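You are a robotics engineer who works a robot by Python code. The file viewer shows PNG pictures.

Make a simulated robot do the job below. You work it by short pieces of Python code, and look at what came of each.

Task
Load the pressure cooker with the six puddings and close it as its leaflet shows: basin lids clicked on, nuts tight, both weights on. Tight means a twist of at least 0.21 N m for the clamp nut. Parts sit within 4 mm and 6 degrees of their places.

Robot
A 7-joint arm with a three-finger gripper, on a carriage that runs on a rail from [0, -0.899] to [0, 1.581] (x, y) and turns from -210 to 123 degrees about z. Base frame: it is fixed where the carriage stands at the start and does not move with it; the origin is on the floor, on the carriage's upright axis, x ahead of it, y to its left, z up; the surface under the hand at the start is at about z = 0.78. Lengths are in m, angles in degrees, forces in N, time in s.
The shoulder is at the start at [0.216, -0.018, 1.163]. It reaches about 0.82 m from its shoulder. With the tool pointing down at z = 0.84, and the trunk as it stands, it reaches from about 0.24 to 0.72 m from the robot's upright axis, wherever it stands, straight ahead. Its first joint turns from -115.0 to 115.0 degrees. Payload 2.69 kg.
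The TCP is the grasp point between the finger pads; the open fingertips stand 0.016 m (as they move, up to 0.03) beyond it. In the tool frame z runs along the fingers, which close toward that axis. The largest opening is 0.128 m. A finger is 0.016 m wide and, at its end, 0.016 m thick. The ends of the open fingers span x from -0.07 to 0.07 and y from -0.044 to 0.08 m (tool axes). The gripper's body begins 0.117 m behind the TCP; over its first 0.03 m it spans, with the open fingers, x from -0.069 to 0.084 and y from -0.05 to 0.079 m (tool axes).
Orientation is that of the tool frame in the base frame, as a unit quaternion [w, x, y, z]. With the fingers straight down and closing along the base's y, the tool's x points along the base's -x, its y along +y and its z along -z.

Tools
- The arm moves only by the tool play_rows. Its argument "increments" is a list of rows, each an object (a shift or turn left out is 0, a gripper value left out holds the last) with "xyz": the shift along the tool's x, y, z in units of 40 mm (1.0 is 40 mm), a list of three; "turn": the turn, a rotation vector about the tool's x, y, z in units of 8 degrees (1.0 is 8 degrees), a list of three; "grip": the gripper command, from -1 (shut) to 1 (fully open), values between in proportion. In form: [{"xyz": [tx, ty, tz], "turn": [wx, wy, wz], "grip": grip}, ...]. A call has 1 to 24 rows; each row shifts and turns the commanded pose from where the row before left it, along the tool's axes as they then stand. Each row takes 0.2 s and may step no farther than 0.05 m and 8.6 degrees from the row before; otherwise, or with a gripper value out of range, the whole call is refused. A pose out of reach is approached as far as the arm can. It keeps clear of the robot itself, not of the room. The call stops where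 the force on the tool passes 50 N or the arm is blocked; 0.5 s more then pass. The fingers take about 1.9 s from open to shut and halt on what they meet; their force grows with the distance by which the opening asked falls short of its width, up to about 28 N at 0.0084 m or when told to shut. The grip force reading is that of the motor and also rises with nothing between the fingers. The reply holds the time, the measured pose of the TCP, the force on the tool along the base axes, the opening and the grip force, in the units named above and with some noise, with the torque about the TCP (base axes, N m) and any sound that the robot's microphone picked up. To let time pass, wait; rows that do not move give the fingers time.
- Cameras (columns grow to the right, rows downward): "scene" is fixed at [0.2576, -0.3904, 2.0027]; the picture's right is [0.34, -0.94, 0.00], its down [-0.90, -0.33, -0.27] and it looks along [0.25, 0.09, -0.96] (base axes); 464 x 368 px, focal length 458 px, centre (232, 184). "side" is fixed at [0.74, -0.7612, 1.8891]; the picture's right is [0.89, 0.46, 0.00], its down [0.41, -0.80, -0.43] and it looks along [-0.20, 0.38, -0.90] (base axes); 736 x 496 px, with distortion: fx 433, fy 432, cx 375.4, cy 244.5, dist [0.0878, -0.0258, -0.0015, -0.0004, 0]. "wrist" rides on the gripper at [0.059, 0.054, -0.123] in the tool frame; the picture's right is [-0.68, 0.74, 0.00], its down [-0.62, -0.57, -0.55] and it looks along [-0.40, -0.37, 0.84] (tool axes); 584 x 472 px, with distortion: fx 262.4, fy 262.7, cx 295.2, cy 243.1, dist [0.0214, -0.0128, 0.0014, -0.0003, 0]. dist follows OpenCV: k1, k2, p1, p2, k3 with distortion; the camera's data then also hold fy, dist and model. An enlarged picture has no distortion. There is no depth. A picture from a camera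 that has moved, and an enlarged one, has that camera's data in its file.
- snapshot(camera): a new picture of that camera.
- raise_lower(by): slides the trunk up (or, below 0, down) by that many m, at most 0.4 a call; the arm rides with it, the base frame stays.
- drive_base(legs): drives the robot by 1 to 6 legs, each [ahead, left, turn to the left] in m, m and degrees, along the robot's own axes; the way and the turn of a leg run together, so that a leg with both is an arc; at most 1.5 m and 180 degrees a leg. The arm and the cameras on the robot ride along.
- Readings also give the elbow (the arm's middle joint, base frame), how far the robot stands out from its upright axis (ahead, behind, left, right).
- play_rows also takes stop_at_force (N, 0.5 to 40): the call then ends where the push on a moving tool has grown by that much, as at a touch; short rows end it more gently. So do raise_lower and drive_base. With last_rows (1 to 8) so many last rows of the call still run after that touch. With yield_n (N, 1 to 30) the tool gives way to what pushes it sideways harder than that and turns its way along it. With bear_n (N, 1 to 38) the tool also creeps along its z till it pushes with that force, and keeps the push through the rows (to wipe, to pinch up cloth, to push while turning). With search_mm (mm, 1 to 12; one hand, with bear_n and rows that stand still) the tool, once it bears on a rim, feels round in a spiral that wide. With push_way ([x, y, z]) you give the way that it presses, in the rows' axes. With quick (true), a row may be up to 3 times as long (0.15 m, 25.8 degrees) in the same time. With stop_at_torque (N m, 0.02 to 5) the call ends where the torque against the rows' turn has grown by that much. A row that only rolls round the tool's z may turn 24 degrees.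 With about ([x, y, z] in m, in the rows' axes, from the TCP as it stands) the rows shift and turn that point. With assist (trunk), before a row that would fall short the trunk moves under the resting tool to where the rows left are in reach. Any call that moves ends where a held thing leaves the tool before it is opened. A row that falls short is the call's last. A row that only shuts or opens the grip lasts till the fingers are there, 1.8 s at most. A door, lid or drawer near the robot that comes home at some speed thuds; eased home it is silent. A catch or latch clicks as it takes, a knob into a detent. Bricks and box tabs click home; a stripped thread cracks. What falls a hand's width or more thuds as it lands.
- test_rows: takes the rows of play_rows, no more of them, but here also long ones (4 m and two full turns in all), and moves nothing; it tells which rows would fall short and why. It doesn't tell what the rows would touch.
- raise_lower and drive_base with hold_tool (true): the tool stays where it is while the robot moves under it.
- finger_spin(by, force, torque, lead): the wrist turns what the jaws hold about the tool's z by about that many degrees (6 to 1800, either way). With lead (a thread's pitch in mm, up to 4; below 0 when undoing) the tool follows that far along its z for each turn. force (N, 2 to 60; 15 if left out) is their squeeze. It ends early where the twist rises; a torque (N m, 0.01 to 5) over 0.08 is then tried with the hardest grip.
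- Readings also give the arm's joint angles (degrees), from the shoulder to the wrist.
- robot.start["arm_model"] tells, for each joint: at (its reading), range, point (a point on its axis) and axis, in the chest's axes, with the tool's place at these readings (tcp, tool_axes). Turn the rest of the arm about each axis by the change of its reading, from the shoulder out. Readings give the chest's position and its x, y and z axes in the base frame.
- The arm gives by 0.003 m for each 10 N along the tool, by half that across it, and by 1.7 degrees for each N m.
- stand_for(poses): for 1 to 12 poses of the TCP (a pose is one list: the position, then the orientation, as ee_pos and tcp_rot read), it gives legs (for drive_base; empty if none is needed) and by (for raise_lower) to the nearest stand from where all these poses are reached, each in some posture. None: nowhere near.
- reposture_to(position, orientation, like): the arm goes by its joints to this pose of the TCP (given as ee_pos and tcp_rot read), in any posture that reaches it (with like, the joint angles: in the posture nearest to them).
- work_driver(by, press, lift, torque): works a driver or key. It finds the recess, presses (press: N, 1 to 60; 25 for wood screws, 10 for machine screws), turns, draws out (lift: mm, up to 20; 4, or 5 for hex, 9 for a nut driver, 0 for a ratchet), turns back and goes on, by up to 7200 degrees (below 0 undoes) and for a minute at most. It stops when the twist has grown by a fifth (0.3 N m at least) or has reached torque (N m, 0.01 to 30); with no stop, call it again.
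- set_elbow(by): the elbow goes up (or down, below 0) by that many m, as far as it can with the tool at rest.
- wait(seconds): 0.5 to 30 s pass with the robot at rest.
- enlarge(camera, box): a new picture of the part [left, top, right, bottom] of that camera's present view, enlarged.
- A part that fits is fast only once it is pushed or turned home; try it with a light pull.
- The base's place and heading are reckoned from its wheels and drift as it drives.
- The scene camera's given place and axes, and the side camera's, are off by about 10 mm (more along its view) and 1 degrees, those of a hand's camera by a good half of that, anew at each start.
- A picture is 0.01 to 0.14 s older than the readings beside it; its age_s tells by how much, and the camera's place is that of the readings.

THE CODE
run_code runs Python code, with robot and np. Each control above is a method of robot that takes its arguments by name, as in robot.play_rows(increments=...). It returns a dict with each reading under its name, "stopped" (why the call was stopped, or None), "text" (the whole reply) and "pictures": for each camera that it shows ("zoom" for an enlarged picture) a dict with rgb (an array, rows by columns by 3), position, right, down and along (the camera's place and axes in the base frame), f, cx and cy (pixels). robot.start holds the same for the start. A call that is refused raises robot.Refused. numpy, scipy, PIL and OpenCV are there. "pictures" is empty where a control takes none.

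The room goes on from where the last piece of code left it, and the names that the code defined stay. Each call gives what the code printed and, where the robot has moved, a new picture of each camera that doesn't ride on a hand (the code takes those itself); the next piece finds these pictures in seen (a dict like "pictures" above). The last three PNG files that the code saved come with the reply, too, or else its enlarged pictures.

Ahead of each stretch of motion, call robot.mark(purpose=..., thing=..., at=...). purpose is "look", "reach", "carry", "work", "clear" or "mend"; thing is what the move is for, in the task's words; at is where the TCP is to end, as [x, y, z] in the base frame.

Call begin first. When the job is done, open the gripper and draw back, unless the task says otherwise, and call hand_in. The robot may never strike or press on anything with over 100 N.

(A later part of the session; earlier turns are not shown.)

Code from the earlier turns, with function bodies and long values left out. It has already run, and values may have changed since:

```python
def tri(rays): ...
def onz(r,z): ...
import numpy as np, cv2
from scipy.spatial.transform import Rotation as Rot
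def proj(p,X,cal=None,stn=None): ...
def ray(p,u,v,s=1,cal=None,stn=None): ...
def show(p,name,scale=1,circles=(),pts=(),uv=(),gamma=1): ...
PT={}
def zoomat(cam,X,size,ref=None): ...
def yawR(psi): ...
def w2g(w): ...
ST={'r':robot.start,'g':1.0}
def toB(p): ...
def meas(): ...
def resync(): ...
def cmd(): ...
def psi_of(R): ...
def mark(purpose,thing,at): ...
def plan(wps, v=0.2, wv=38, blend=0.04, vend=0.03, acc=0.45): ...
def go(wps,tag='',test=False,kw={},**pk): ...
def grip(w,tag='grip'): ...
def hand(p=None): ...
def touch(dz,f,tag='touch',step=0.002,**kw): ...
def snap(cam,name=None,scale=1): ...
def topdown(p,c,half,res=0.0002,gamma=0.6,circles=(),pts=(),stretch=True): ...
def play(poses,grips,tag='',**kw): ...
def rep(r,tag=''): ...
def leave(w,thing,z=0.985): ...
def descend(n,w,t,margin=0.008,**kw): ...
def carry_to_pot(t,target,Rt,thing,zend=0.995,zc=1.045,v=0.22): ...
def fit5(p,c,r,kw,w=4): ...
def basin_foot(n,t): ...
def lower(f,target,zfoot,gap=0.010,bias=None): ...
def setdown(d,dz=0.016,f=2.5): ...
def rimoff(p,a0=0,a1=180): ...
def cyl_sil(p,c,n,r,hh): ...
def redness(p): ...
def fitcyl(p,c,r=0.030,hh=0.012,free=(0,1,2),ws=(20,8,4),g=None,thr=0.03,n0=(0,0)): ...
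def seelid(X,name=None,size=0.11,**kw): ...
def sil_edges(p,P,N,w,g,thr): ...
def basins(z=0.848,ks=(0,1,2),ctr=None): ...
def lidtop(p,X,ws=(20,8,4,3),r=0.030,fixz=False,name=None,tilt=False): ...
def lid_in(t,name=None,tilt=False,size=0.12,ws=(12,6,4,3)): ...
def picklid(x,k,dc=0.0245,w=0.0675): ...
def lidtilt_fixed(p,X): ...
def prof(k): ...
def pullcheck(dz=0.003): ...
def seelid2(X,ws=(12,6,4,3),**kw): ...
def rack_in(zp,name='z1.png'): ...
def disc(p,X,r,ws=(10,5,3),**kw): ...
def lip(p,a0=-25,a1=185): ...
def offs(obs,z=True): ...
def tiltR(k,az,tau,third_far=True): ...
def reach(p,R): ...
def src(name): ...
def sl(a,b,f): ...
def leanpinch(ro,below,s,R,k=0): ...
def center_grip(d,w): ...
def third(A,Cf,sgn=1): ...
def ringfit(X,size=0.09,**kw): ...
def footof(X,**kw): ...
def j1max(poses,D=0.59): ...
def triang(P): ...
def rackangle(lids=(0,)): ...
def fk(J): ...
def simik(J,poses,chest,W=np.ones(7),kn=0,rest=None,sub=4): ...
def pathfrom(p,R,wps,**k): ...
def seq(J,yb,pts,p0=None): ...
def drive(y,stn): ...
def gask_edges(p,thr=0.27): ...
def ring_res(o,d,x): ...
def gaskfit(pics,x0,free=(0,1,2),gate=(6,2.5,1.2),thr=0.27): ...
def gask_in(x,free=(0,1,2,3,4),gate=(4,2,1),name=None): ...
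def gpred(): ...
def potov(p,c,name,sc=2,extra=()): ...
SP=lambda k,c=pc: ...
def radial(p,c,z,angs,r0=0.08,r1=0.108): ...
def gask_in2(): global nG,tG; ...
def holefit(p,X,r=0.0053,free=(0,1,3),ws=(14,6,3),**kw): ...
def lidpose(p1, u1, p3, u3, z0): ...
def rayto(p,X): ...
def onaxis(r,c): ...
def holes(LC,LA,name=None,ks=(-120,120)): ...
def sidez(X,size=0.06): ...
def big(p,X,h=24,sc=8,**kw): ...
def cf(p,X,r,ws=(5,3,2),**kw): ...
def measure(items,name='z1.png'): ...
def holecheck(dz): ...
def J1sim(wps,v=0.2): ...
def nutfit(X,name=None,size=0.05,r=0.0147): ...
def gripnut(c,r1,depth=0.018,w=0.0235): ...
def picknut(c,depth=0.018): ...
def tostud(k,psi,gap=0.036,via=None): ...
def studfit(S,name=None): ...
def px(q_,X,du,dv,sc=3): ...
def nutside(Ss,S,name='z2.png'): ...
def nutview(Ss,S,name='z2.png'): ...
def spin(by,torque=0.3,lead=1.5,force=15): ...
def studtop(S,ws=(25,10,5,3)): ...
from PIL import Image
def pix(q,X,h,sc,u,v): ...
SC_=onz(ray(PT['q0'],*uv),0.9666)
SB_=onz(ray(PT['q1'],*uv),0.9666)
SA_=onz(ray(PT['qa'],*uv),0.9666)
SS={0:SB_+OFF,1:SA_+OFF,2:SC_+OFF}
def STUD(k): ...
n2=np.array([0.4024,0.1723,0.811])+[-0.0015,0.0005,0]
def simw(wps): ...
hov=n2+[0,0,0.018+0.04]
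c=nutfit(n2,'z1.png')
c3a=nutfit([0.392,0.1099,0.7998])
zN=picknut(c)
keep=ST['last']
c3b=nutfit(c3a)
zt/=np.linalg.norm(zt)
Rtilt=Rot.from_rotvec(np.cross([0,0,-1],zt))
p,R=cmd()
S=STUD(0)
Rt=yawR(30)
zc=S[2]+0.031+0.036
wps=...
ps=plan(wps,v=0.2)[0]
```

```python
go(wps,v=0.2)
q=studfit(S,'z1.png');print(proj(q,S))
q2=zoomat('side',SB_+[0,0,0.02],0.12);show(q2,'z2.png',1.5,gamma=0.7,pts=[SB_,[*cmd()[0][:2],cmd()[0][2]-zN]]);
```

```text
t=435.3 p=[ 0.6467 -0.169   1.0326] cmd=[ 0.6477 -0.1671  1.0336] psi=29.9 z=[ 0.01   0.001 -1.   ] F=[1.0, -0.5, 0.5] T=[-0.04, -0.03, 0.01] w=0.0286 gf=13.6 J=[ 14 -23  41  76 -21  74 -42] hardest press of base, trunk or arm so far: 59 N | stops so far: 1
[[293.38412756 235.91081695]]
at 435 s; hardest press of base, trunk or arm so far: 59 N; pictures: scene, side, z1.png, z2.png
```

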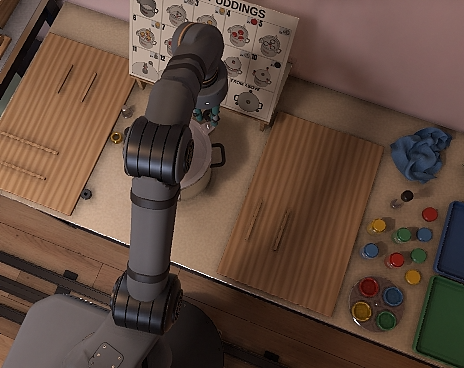

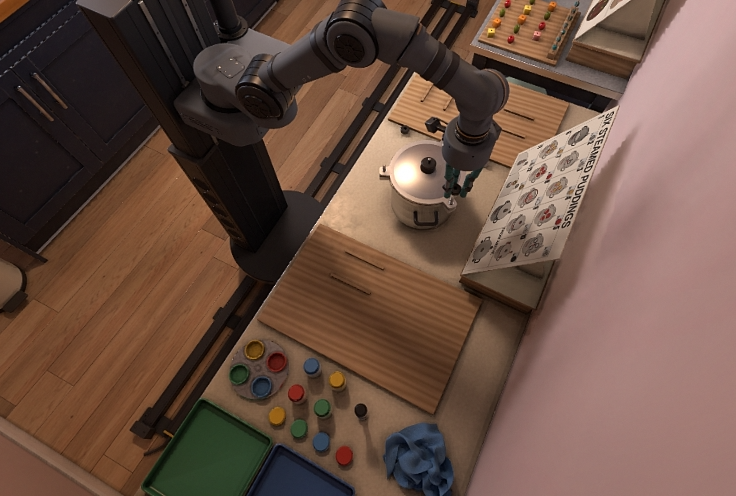

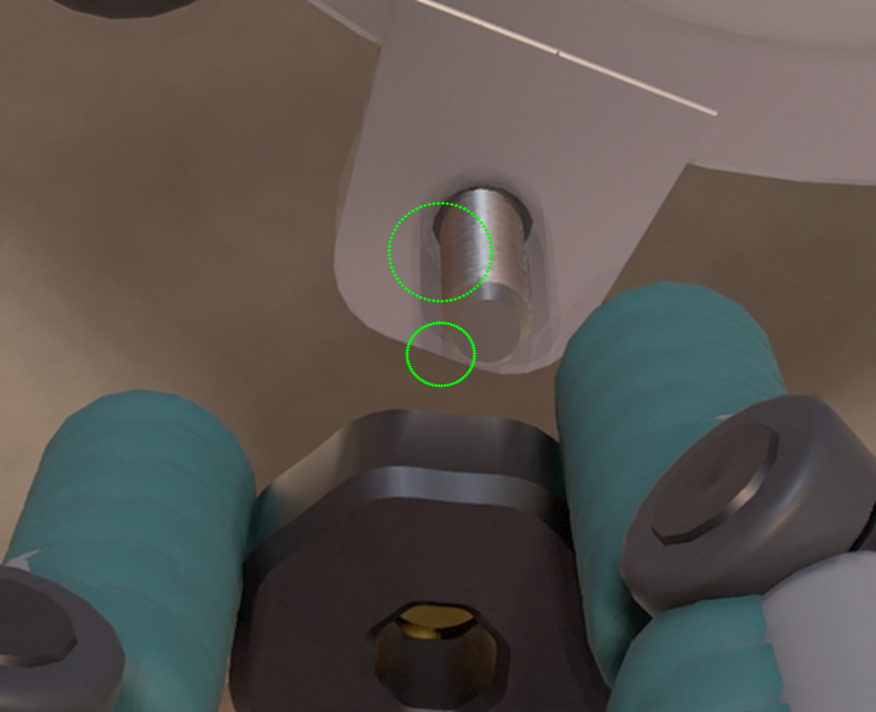

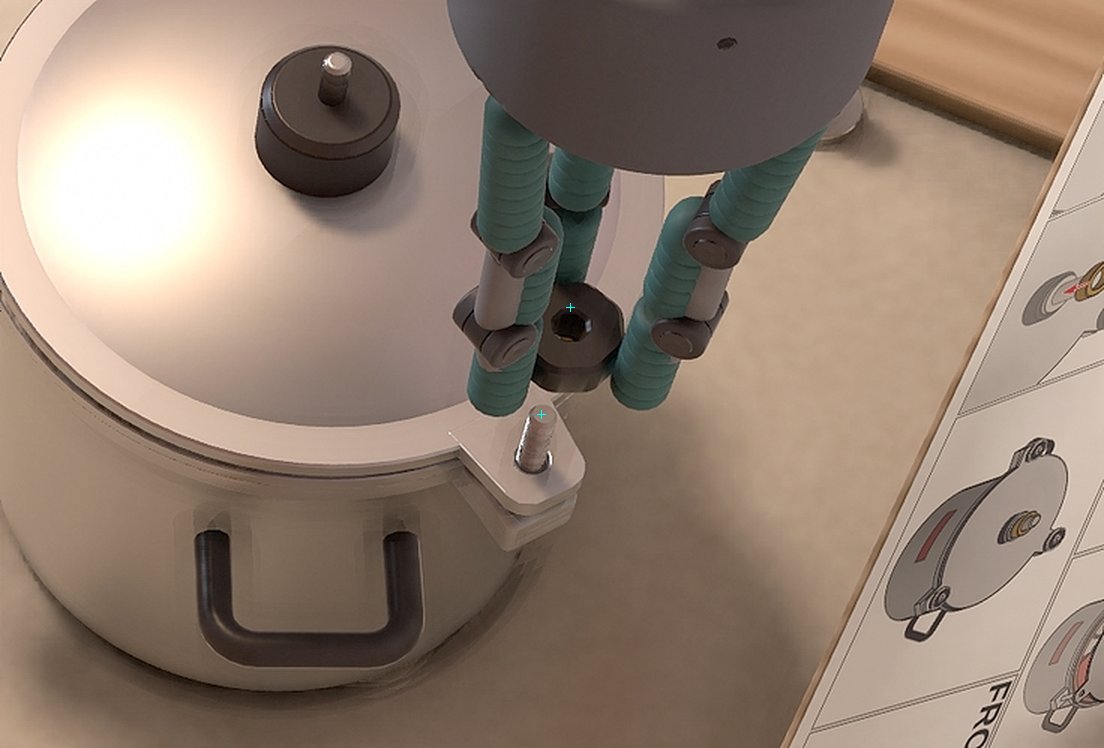

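```python
rw=ray(q,487,330,1.5);Sw=onz(rw,0.9666);print('stud wrist',Sw.round(4),(Sw-cmd()[0]).round(4))
rh=ray(q,482,228,1.5);print('hole wrist',onz(rh,0.9425).round(4))
rs=ray(q2,571,326,1.5);zt_=cmd()[0][2]-zN
for dz in (0,-0.001,-0.002): print('nut side',onz(rs,zt_+dz).round(4),(onz(rs,zt_+dz)-SB_).round(4))
h,Rh=hand();cn=nutfit(h+[0,0,-zN],'z1.png');print((cn[:3]-h).round(4))
```

```text
stud wrist [ 0.6463 -0.1626  0.9666] [-0.0014  0.0045 -0.067 ]
hole wrist [ 0.6459 -0.1625  0.9425]
nut side [ 0.6502 -0.1725  1.0208] [ 0.002  -0.0058  0.0542]
nut side [ 0.6501 -0.1718  1.0198] [ 0.0019 -0.0052  0.0532]
nut side [ 0.65   -0.1712  1.0188] [ 0.0018 -0.0045  0.0522]
  nut hole [ 0.6475 -0.1675  1.0208  0.0052] 0.1
[-0.0002 -0.0004 -0.0128]
at 435 s; hardest press of base, trunk or arm so far: 59 N; pictures: z1.png
```

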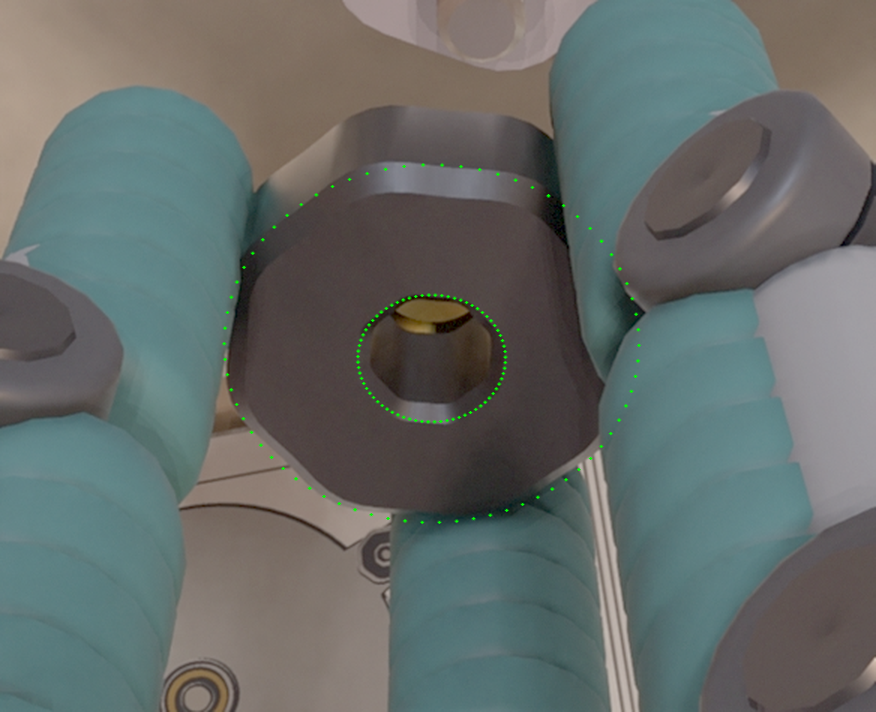

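```python
p,R=cmd();S=np.array([p[0]-0.0015,p[1]+0.005,0.9676]);SS[0]=S.copy()
go([dict(p=[*S[:2],p[2]-0.018],b=0.005),dict(p=[*S[:2],S[2]+0.031+0.005])],v=0.08)
d=nutside(SB_,S)
```

```text
t=436.3 p=[ 0.6476 -0.1623  1.0035] cmd=[ 0.6462 -0.1621  1.0036] psi=30.0 z=[ 0.008  0.    -1.   ] F=[0.2, -0.2, -0.4] T=[0.02, 0.0, 0.01] w=0.0286 gf=13.9 J=[ 15 -24  43  78 -19  68 -39] hardest press of base, trunk or arm so far: 59 N | stops so far: 1
  side: nut - stud [0.0002 0.0023 0.0232]
at 436 s; hardest press of base, trunk or arm so far: 59 N; pictures: scene, side, z2.png
```

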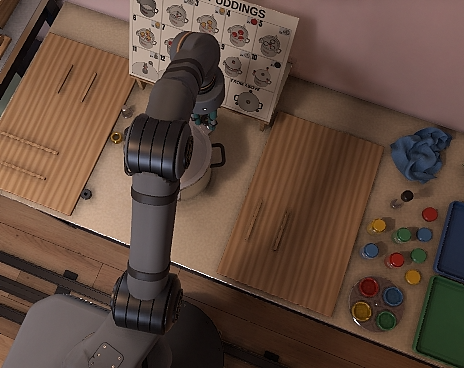

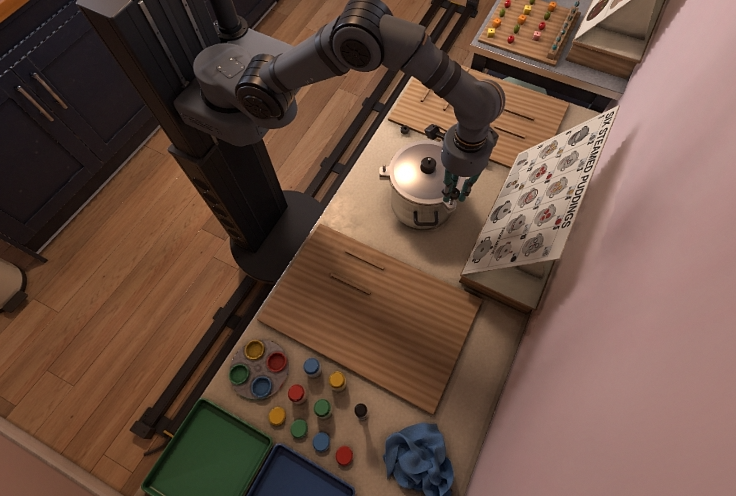

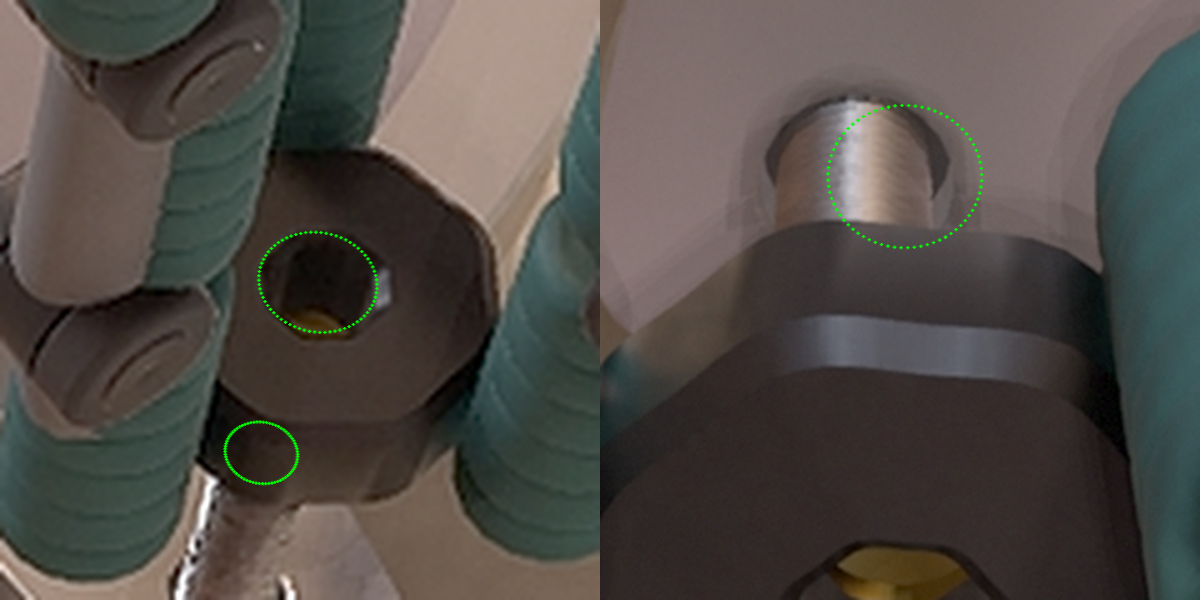

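```python
p,R=cmd();d=np.array([-0.0007,-0.0021,0]);S=S+d;SS[0]=S.copy()
poses=[(p+d*min(1,(i+1)/1.0)+[0,0,-0.001-0.002*i],R) for i in range(16)]
r=play(poses,[None]*16,'touch',stop_at_force=3)
nutview(SB_,S)
```

```text
touch t=439.7 p=[ 0.6465 -0.1656  0.979 ] cmd=[ 0.6455 -0.1642  0.9791] psi=30.0 z=[ 0.008  0.    -1.   ] F=[0.5, -0.8, 0.0] T=[-0.06, -0.02, -0.04] w=0.0286 gf=13.4 J=[ 15 -25  45  80 -17  63 -37] hardest press of base, trunk or arm so far: 59 N | stops so far: 1 | stopped in row 15: the force on the tool changed by as much as was asked; the commanded pose now lies on the row's line, as far along as the tool got
at 440 s; hardest press of base, trunk or arm so far: 59 N; pictures: scene, side, z2.png
```

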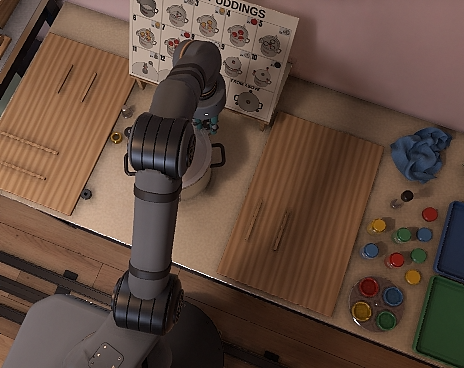

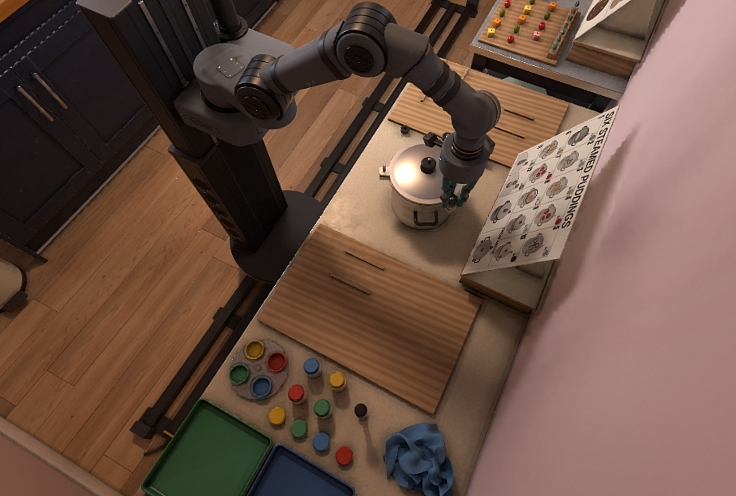

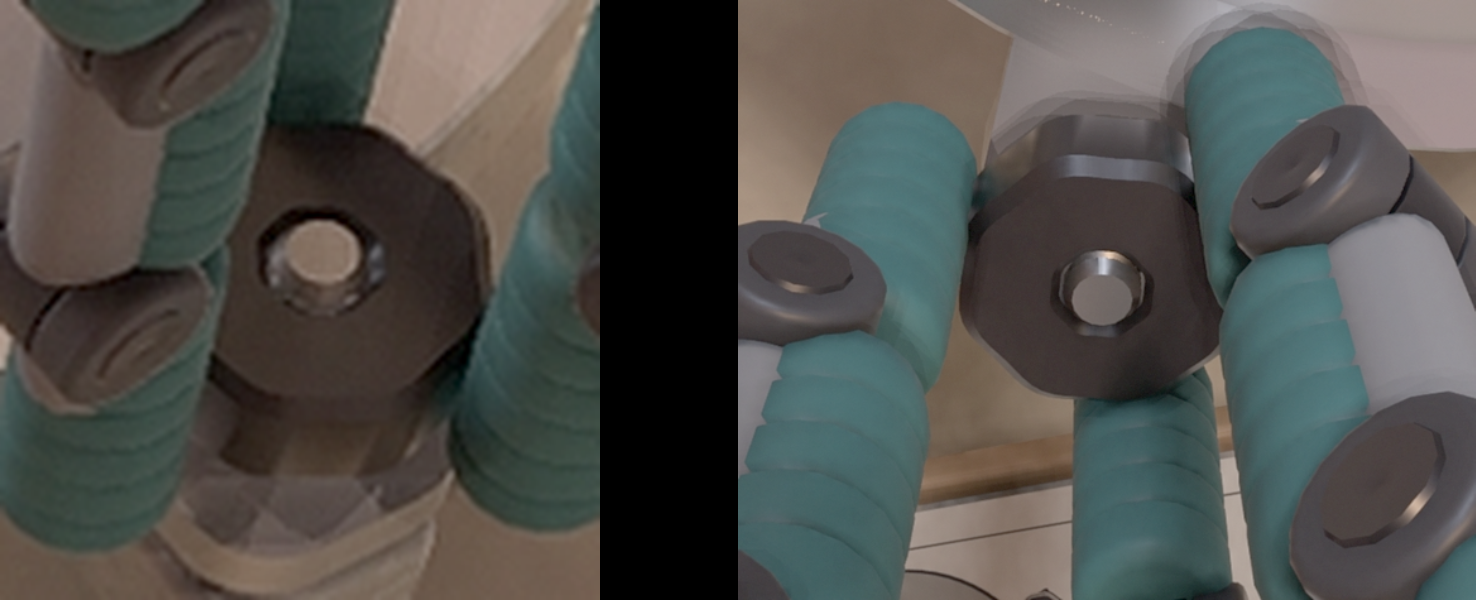

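```python
def spin(by,torque=0.3,lead=1.25,force=15):
    r=robot.finger_spin(by=by,force=force,torque=torque,lead=lead);ST['r']=r;resync();ST['g']=w2g(r['grip_width']);rep(r,'spin');return r
mark('work','clamp nut',cmd()[0])
r=spin(1500,0.3,lead=0.1)
nutview(SB_,S)
s=zoomat('side',[0.553,-0.1027,0.95],0.28);show(s,'z1.png',1.5,gamma=0.7,pts=[SA_,SB_,SC_]);
```

```text
spin t=498.1 p=[ 0.6463 -0.1657  0.9759] cmd=[ 0.6463 -0.1657  0.9759] psi=-169.9 z=[ 0.007 -0.007 -1.   ] F=[0.2, -0.7, 0.1] T=[0.02, -0.01, 0.01] w=0.0421 gf=0.0 J=[-18  21  45  81 -17  62 152] mean force: [-0.04, -0.02, -0.37] | hardest press of base, trunk or arm so far: 59 N | stops so far: 1 | fingers rolled: 1100.0 | strokes: 7
at 498 s; hardest press of base, trunk or arm so far: 59 N; pictures: scene, side, z2.png, z1.png
```

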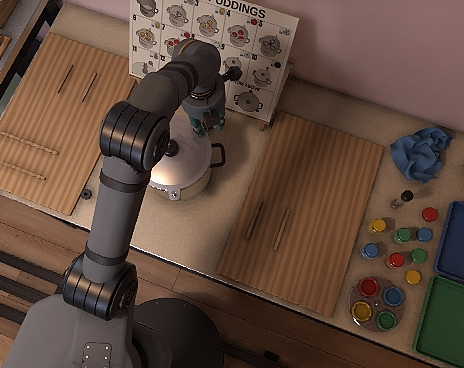

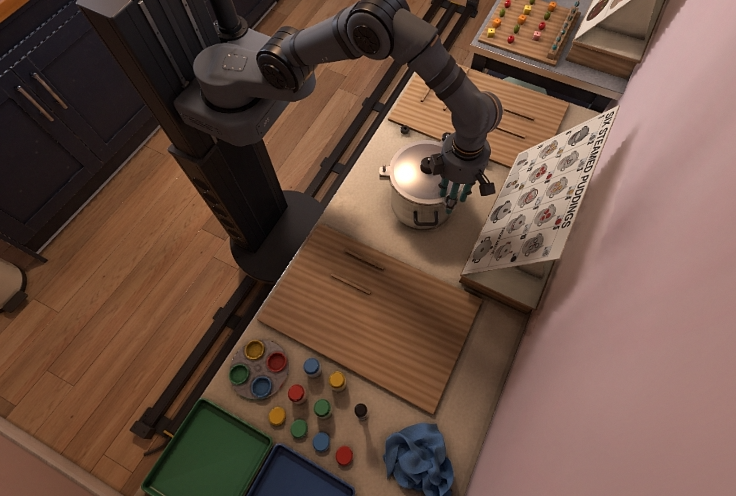

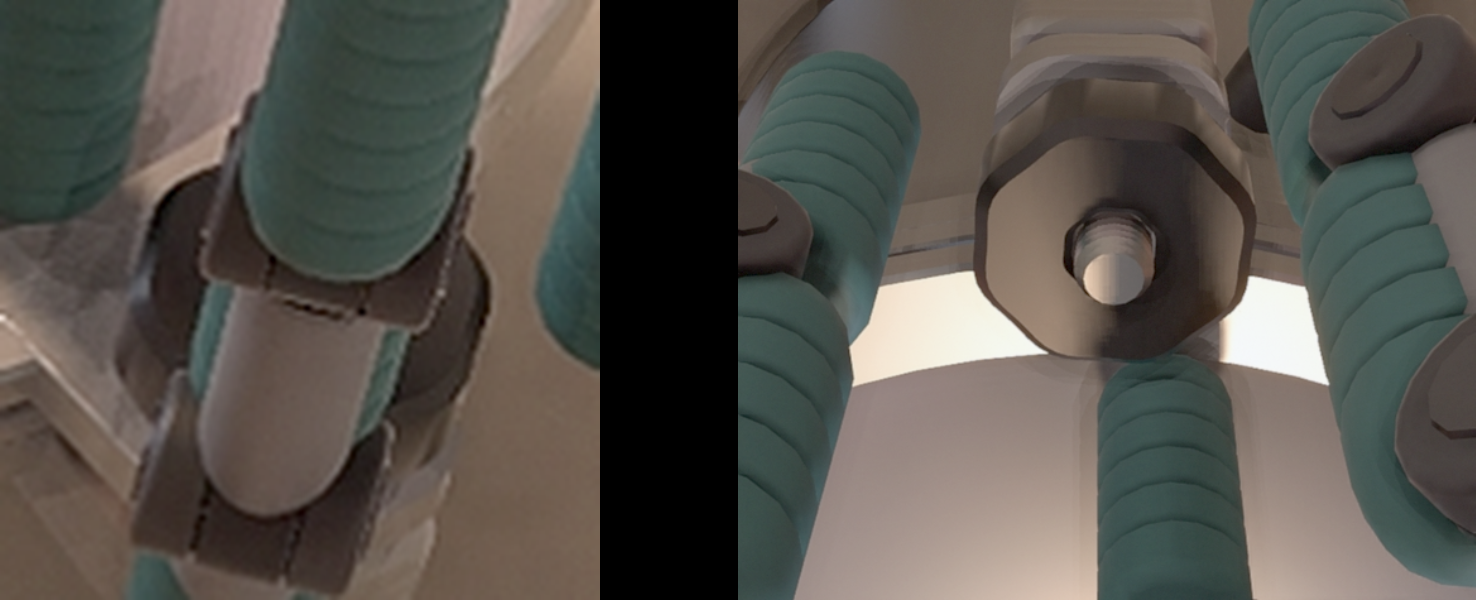

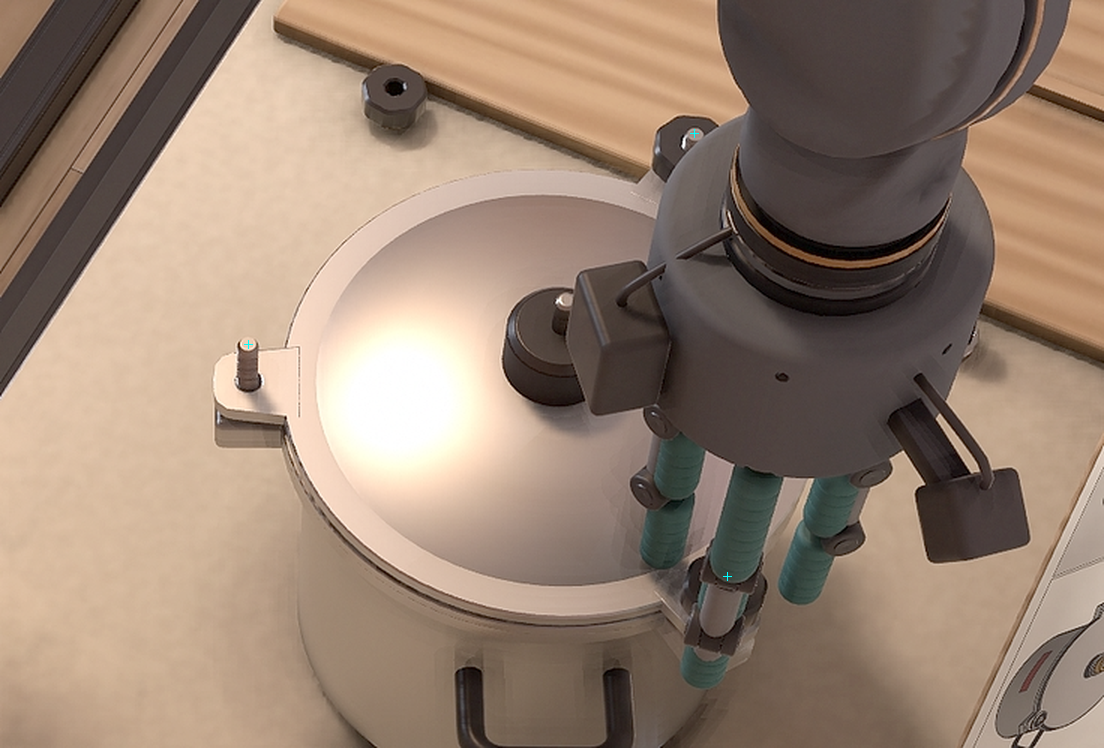

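```python
print(r['text'][-300:])
r=spin(400,0.3,lead=0.1)
print(r['text'][-300:])
nutview(SB_,S)
s=zoomat('side',[0.553,-0.1027,0.95],0.28);show(s,'z1.png',1.5,gamma=0.7,pts=[SA_,SB_,SC_]);
```

```text
0.184]
robot x, y, heading: [0.0013, -0.2007, 0.6]
stands out: [0.739, 0.219, 1.994, 0.908]
chest position: [0.0, -0.2006, 1.1893]
chest axes: [[1.0, 0.0092, 0.0], [-0.0092, 1.0, 0.0], [0.0, 0.0, 1.0]]
hardest press of base, trunk or arm so far: 59 N
stops so far: 1
fingers rolled: 1100.0
strokes: 7
spin t=516.5 p=[ 0.6462 -0.1661  0.9755] cmd=[ 0.6462 -0.1661  0.9755] psi=-1.8 z=[ 0.008 -0.002 -1.   ] F=[0.5, -0.1, 0.4] T=[0.0, -0.03, 0.0] w=0.0437 gf=0.1 J=[  2  -7  44  84 -16  60  -9] mean force: [-0.16, 0.09, 0.05] | hardest press of base, trunk or arm so far: 59 N | stops so far: 1 | fingers rolled: 1.0 | strokes: 2 | stopped: the twist at the wrist rose to the torque asked for
out: [0.716, 0.218, 1.994, 0.908]
chest position: [0.0, -0.2006, 1.1893]
chest axes: [[1.0, 0.0092, 0.0], [-0.0092, 1.0, 0.0], [0.0, 0.0, 1.0]]
hardest press of base, trunk or arm so far: 59 N
stops so far: 1
fingers rolled: 1.0
strokes: 2
stopped: the twist at the wrist rose to the torque asked for
at 516 s; hardest press of base, trunk or arm so far: 59 N; pictures: scene, side, z2.png, z1.png
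```

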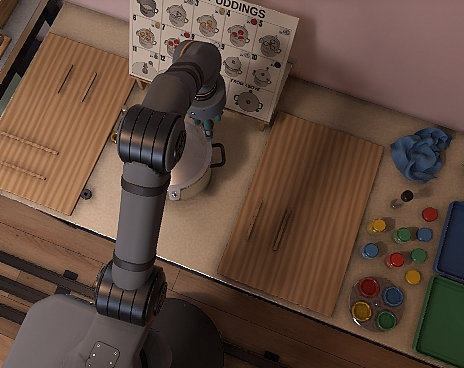

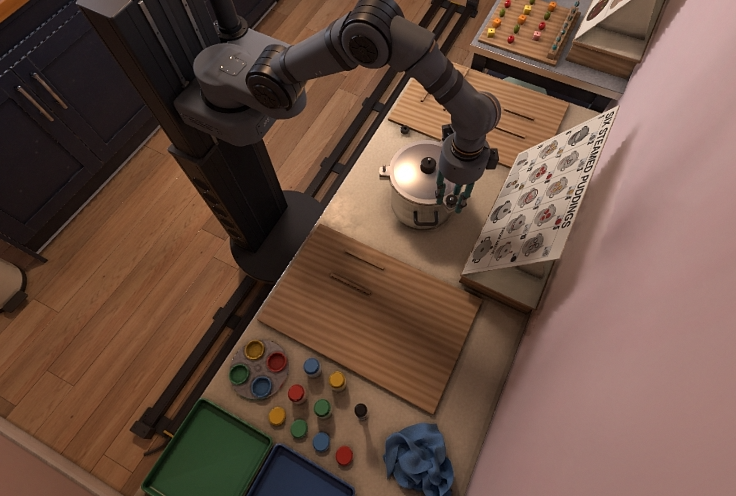

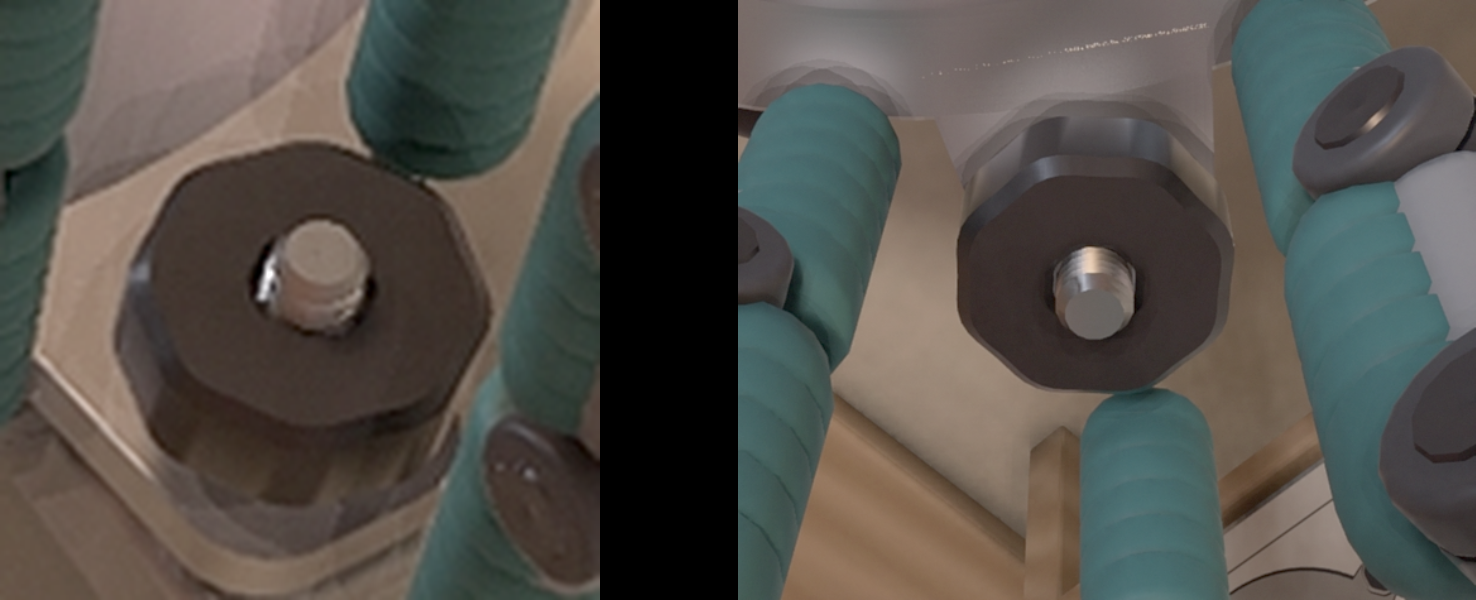

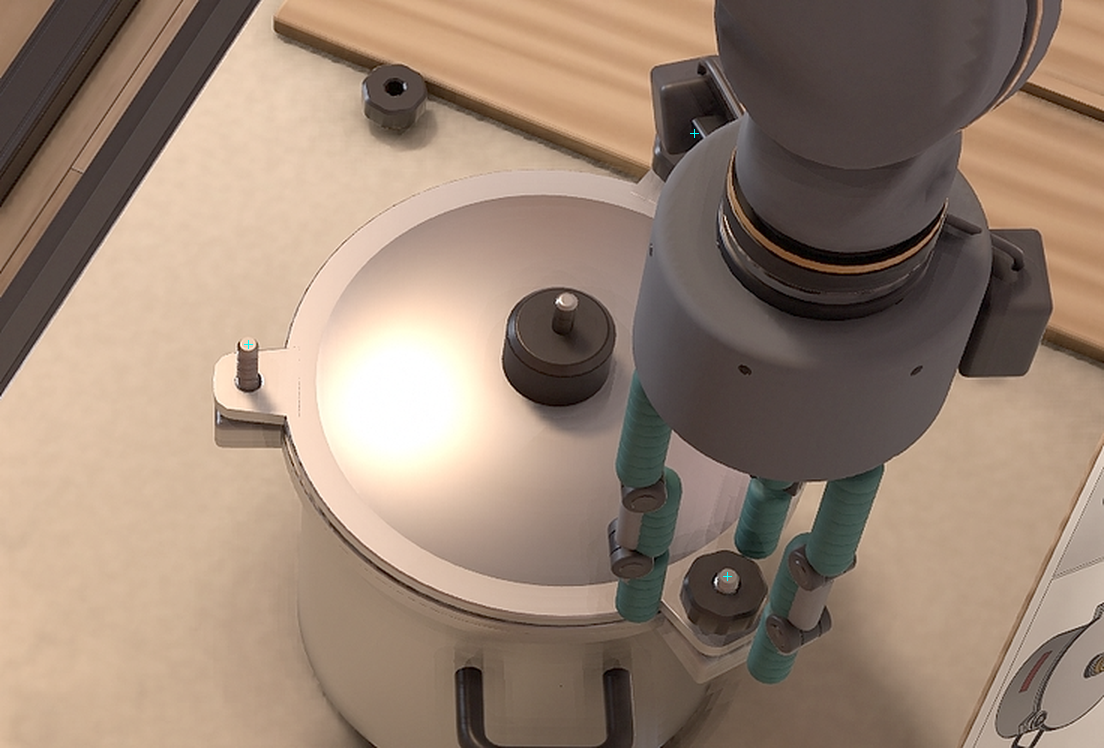

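```python
q=PT['n3w']
dzf=0.0045
N=onz(ray(q,379,357,1.5),0.801+dzf)
for zb in (0.792,0.794):
    E=[onz(ray(q,u,v,1.5),zb+dzf) for u,v in [(597,0),(562,310),(527,620)]]
    u=(E[2]-E[0])[:2];u/=np.linalg.norm(u);print(N.round(4),np.round(E,4),np.cross(u,(N-E[0])[:2]).round(4))
# outer radius of the nut in that picture
a=topdown(q,N,0.025,res=0.00008,circles=[[*N,0.0147],[*N,0.0155]]);Image.fromarray(a).save('z1.png')
s=zoomat('side',[0.3935,0.1094,0.795],0.06);show(s,'z2.png',1.5,gamma=0.6);PT['n3s']=s
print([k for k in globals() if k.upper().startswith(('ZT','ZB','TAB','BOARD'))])
```

```text
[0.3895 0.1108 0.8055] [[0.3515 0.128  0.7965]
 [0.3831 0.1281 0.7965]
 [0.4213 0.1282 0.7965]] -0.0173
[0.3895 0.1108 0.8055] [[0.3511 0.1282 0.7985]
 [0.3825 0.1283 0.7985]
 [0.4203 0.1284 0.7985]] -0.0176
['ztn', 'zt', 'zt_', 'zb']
at 516 s; hardest press of base, trunk or arm so far: 59 N; pictures: z1.png, z2.png
```

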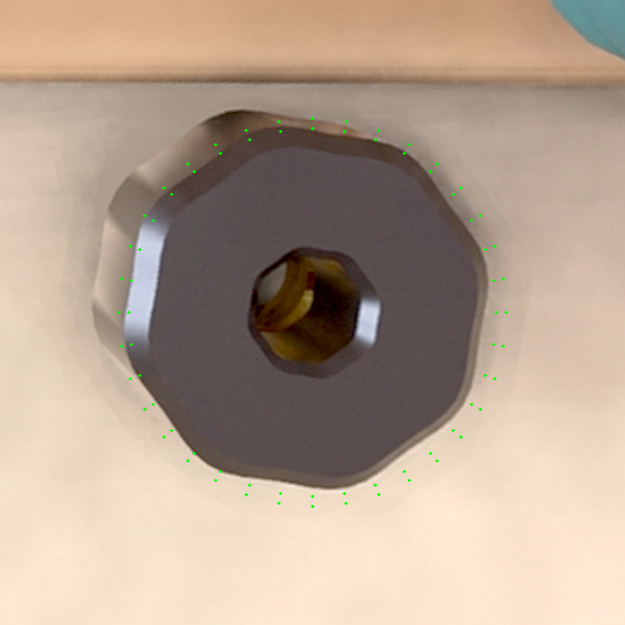

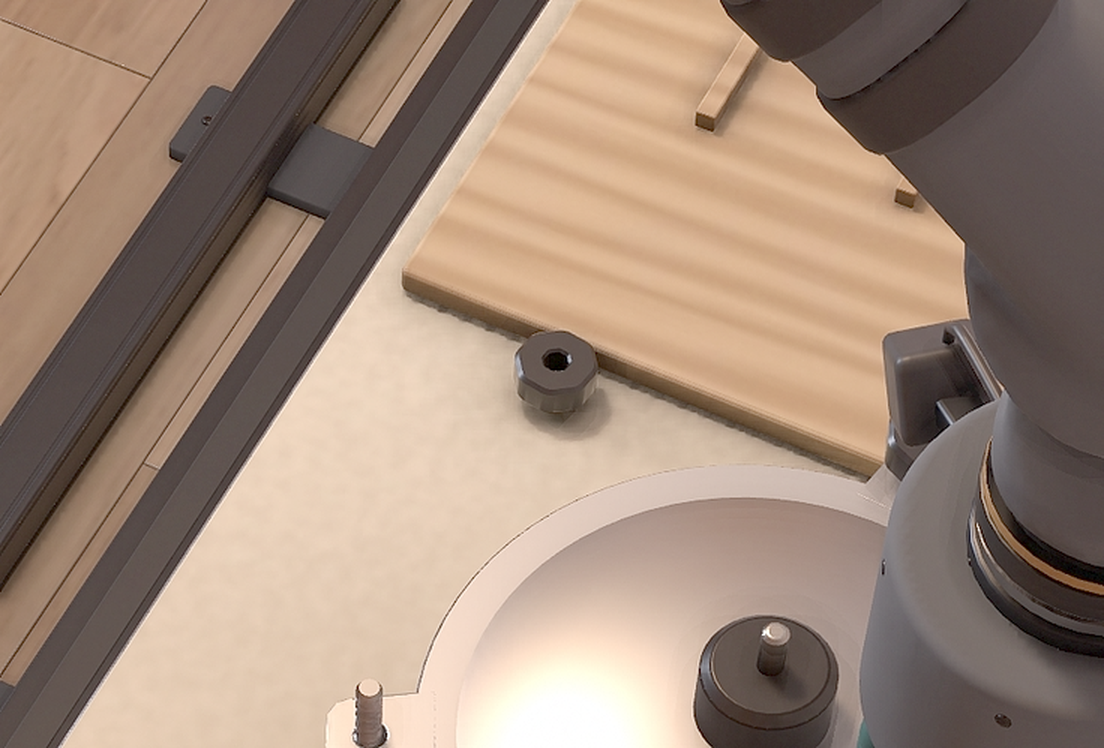

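```python
p,R=cmd();zt=np.array([0.004,-0.002,-1]);zt/=np.linalg.norm(zt)
ST['cmd']=(ST['cmd'][0],Rot.from_rotvec(np.cross([0,0,-1],zt))*yawR(psi_of(R)));p,R=cmd()
n3=np.array([0.3925,0.1098,0.8010]);hov=n3+[0,0,0.022+0.038];mark('reach','clamp nut',n3+[0,0,0.022]);Rt=yawR(60)
wps=[dict(p=p+[0,0,0.068],b=0.03,v=0.14),dict(p=[0.43,0.07,1.045],R=sl(R,Rt,0.8),b=0.09),dict(p=hov+[0,0,0.05],R=Rt,b=0.04,w=0.038),dict(p=hov)]
ps=plan(wps,v=0.2)[0]
print([ (np.round(np.linalg.norm((a-[0.553,-0.104,0])[:2]),3).item(),round(a[2].item(),3)) for a,b in ps])
assert J1sim(wps)<86
go(wps,v=0.2)
c=nutfit(n3,'z1.png');print(c)
```

```text
[(0.112, 0.993), (0.112, 1.02), (0.096, 1.041), (0.062, 1.044), (0.032, 1.044), (0.034, 1.044), (0.065, 1.044), (0.101, 1.044), (0.139, 1.045), (0.176, 1.04), (0.209, 1.023), (0.233, 0.993), (0.248, 0.958), (0.262, 0.923), (0.267, 0.893), (0.267, 0.872), (0.267, 0.861)]
  J end [-19. -36.  47. 121.  -4.  14.  -9.] J1max 2.0 J2min -36.0
 t=520.2 p=[0.3926 0.112  0.8578] cmd=[0.3925 0.1098 0.861 ] psi=59.8 z=[ 0.002  0.001 -1.   ] F=[0.4, -0.9, -0.1] T=[-0.02, 0.03, 0.03] w=0.0376 gf=0.1 J=[-19 -35  47 120  -4  14  -8] hardest press of base, trunk or arm so far: 59 N | stops so far: 1
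  nut hole [0.3937 0.1076 0.801  0.0053] 0.09
[0.39365879 0.10761082 0.801      0.00532968]
at 520 s; hardest press of base, trunk or arm so far: 59 N; pictures: scene, side, z1.png
```

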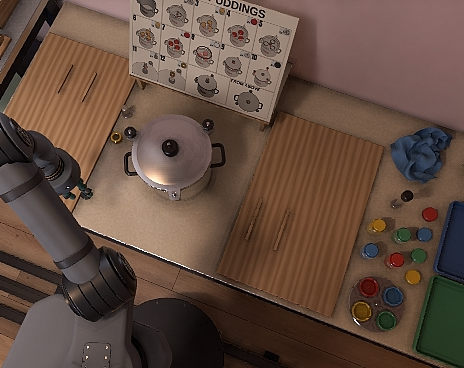

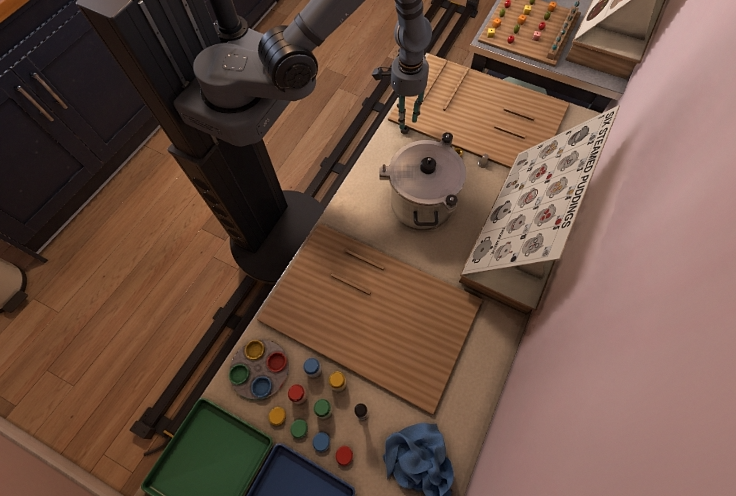

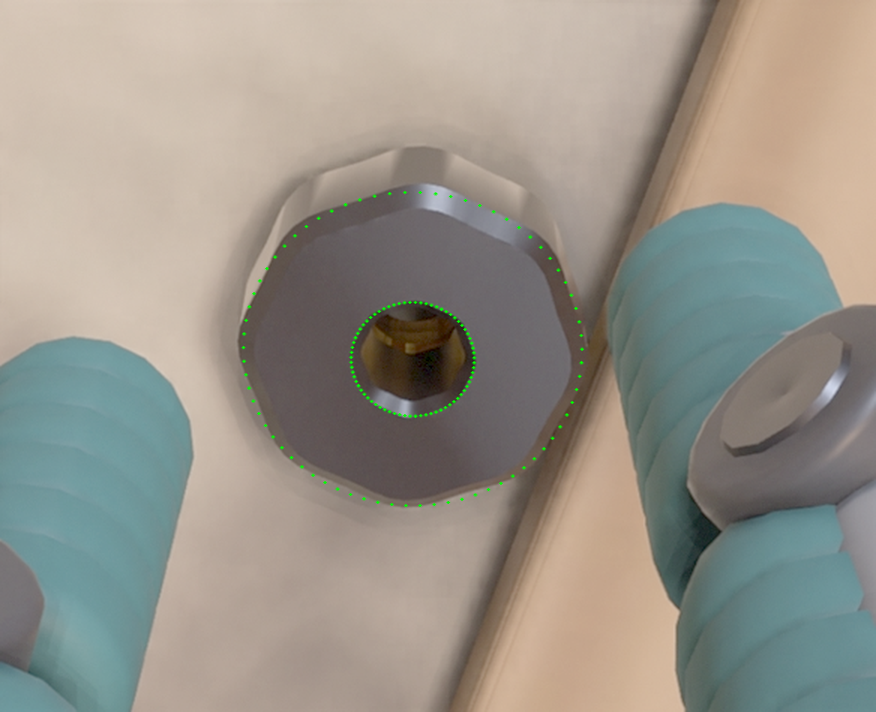

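```python
r1=rayto(ST['last'],c);PT['n3r1']=r1;N=onz(r1,0.8035);print(N)
p,R=cmd();g=N+[0,-0.0003,0.022]
go([dict(p=[*g[:2],g[2]+0.02],b=0.005),dict(p=[*g[:2],g[2]+0.008])],v=0.09,vend=0.025)
touch(-0.008,2.0)
c2=nutfit(N,'z1.png');X,e=tri([r1,rayto(ST['last'],c2)]);print(X.round(4),e,c2,c2[:3]-cmd()[0])
s=zoomat('side',[0.3935,0.1094,0.795],0.06);Image.fromarray(big(s,[0.3935,0.1094,0.797],80,5)).save('z2.png')
```

```text
[0.39257576 0.10729199 0.8035    ]
 t=521.3 p=[0.3948 0.1094 0.833 ] cmd=[0.3926 0.107  0.8335] psi=59.8 z=[ 0.003  0.002 -1.   ] F=[0.1, 0.5, -0.3] T=[-0.04, 0.0, 0.0] w=0.0376 gf=0.1 J=[-19 -35  52 119  -4  10  -7] hardest press of base, trunk or arm so far: 59 N | stops so far: 1
touch t=522.6 p=[0.3938 0.1087 0.8254] cmd=[0.3926 0.107  0.8255] psi=59.8 z=[ 0.003  0.002 -1.   ] F=[0.6, -0.4, 0.0] T=[-0.03, 0.05, 0.0] w=0.0376 gf=0.0 J=[-19 -35  54 119  -4   8  -6] hardest press of base, trunk or arm so far: 59 N | stops so far: 1
  nut hole [0.3912 0.107  0.8035 0.0052] 0.09
[0.3981 0.1091 0.7905] [np.float64(0.00016275756409867733), np.float64(0.00016275756409867635)] [0.39121963 0.10697515 0.8035     0.00518615] [-1.35613035e-03 -1.68433434e-05 -2.20000000e-02]
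at 523 s; hardest press of base, trunk or arm so far: 59 N; pictures: scene, side, z1.png, z2.png
```

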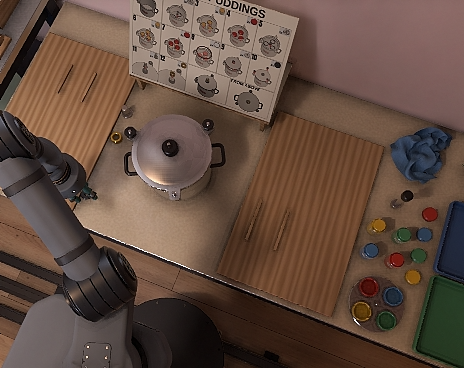

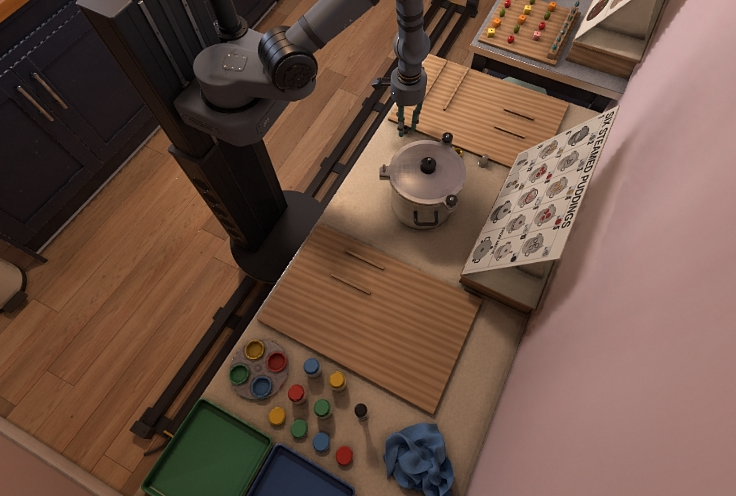

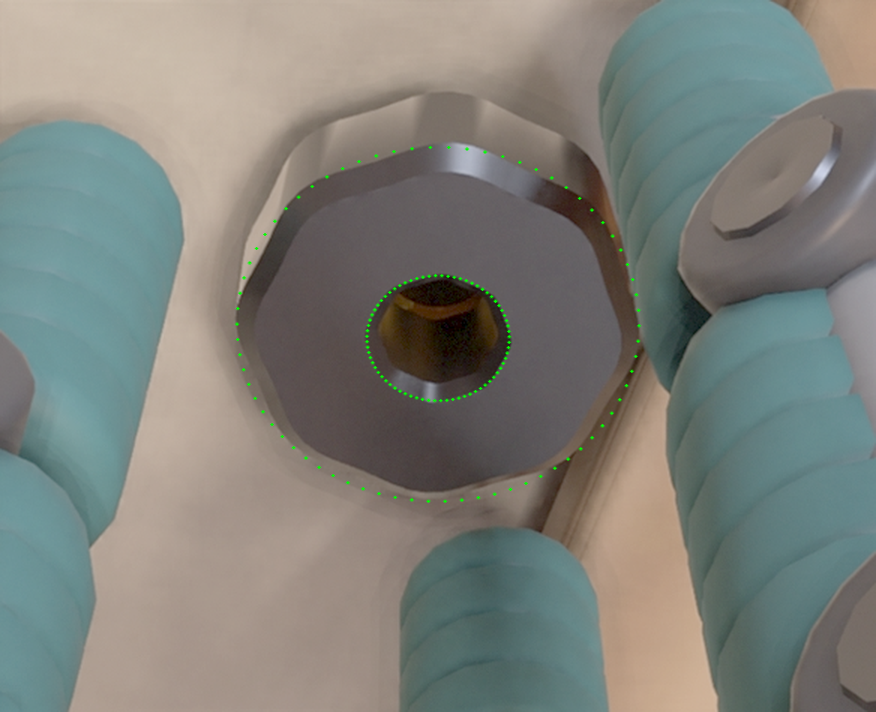

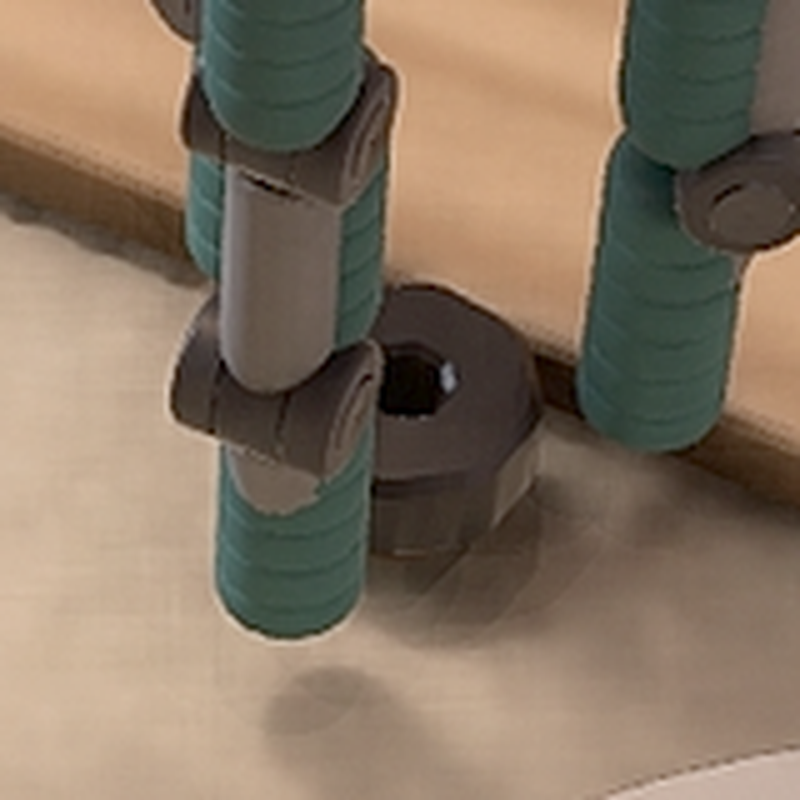

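```python
r=touch(-0.003,1.5,step=0.0015)
grip(0.0245)
h,Rh=hand();c3=nutfit(h+[0,0,-0.022],'z1.png');o,d=rayto(ST['last'],c3);z,off=onaxis((o,d),h);zN=h[2]-z;print(c3,zN,off)
s=zoomat('side',[0.3935,0.1094,0.795],0.06);Image.fromarray(big(s,[0.3935,0.1094,0.797],80,5)).save('z2.png')
```

```text
touch t=523.4 p=[0.3936 0.1086 0.823 ] cmd=[0.3926 0.107  0.8225] psi=59.8 z=[ 0.003  0.002 -1.   ] F=[-0.3, 0.5, 0.1] T=[0.03, 0.02, -0.04] w=0.0376 gf=0.1 J=[-19 -35  54 119  -4   8  -6] hardest press of base, trunk or arm so far: 59 N | stops so far: 1
grip t=524.4 p=[0.3936 0.1086 0.8229] cmd=[0.3926 0.107  0.8225] psi=59.8 z=[ 0.003  0.002 -1.   ] F=[-0.4, -0.2, -0.4] T=[0.01, 0.0, 0.0] w=0.0288 gf=11.0 J=[-19 -35  54 119  -4   8  -6] mean force: [0.01, -0.16, 0.01] | hardest press of base, trunk or arm so far: 59 N | stops so far: 1
  nut hole [0.3925 0.1066 0.8005 0.0053] 0.09
[0.39251488 0.10661214 0.8005     0.00527553] 0.022310620695928485 0.00034303524415444856
at 524 s; hardest press of base, trunk or arm so far: 59 N; pictures: scene, side, z1.png, z2.png
```

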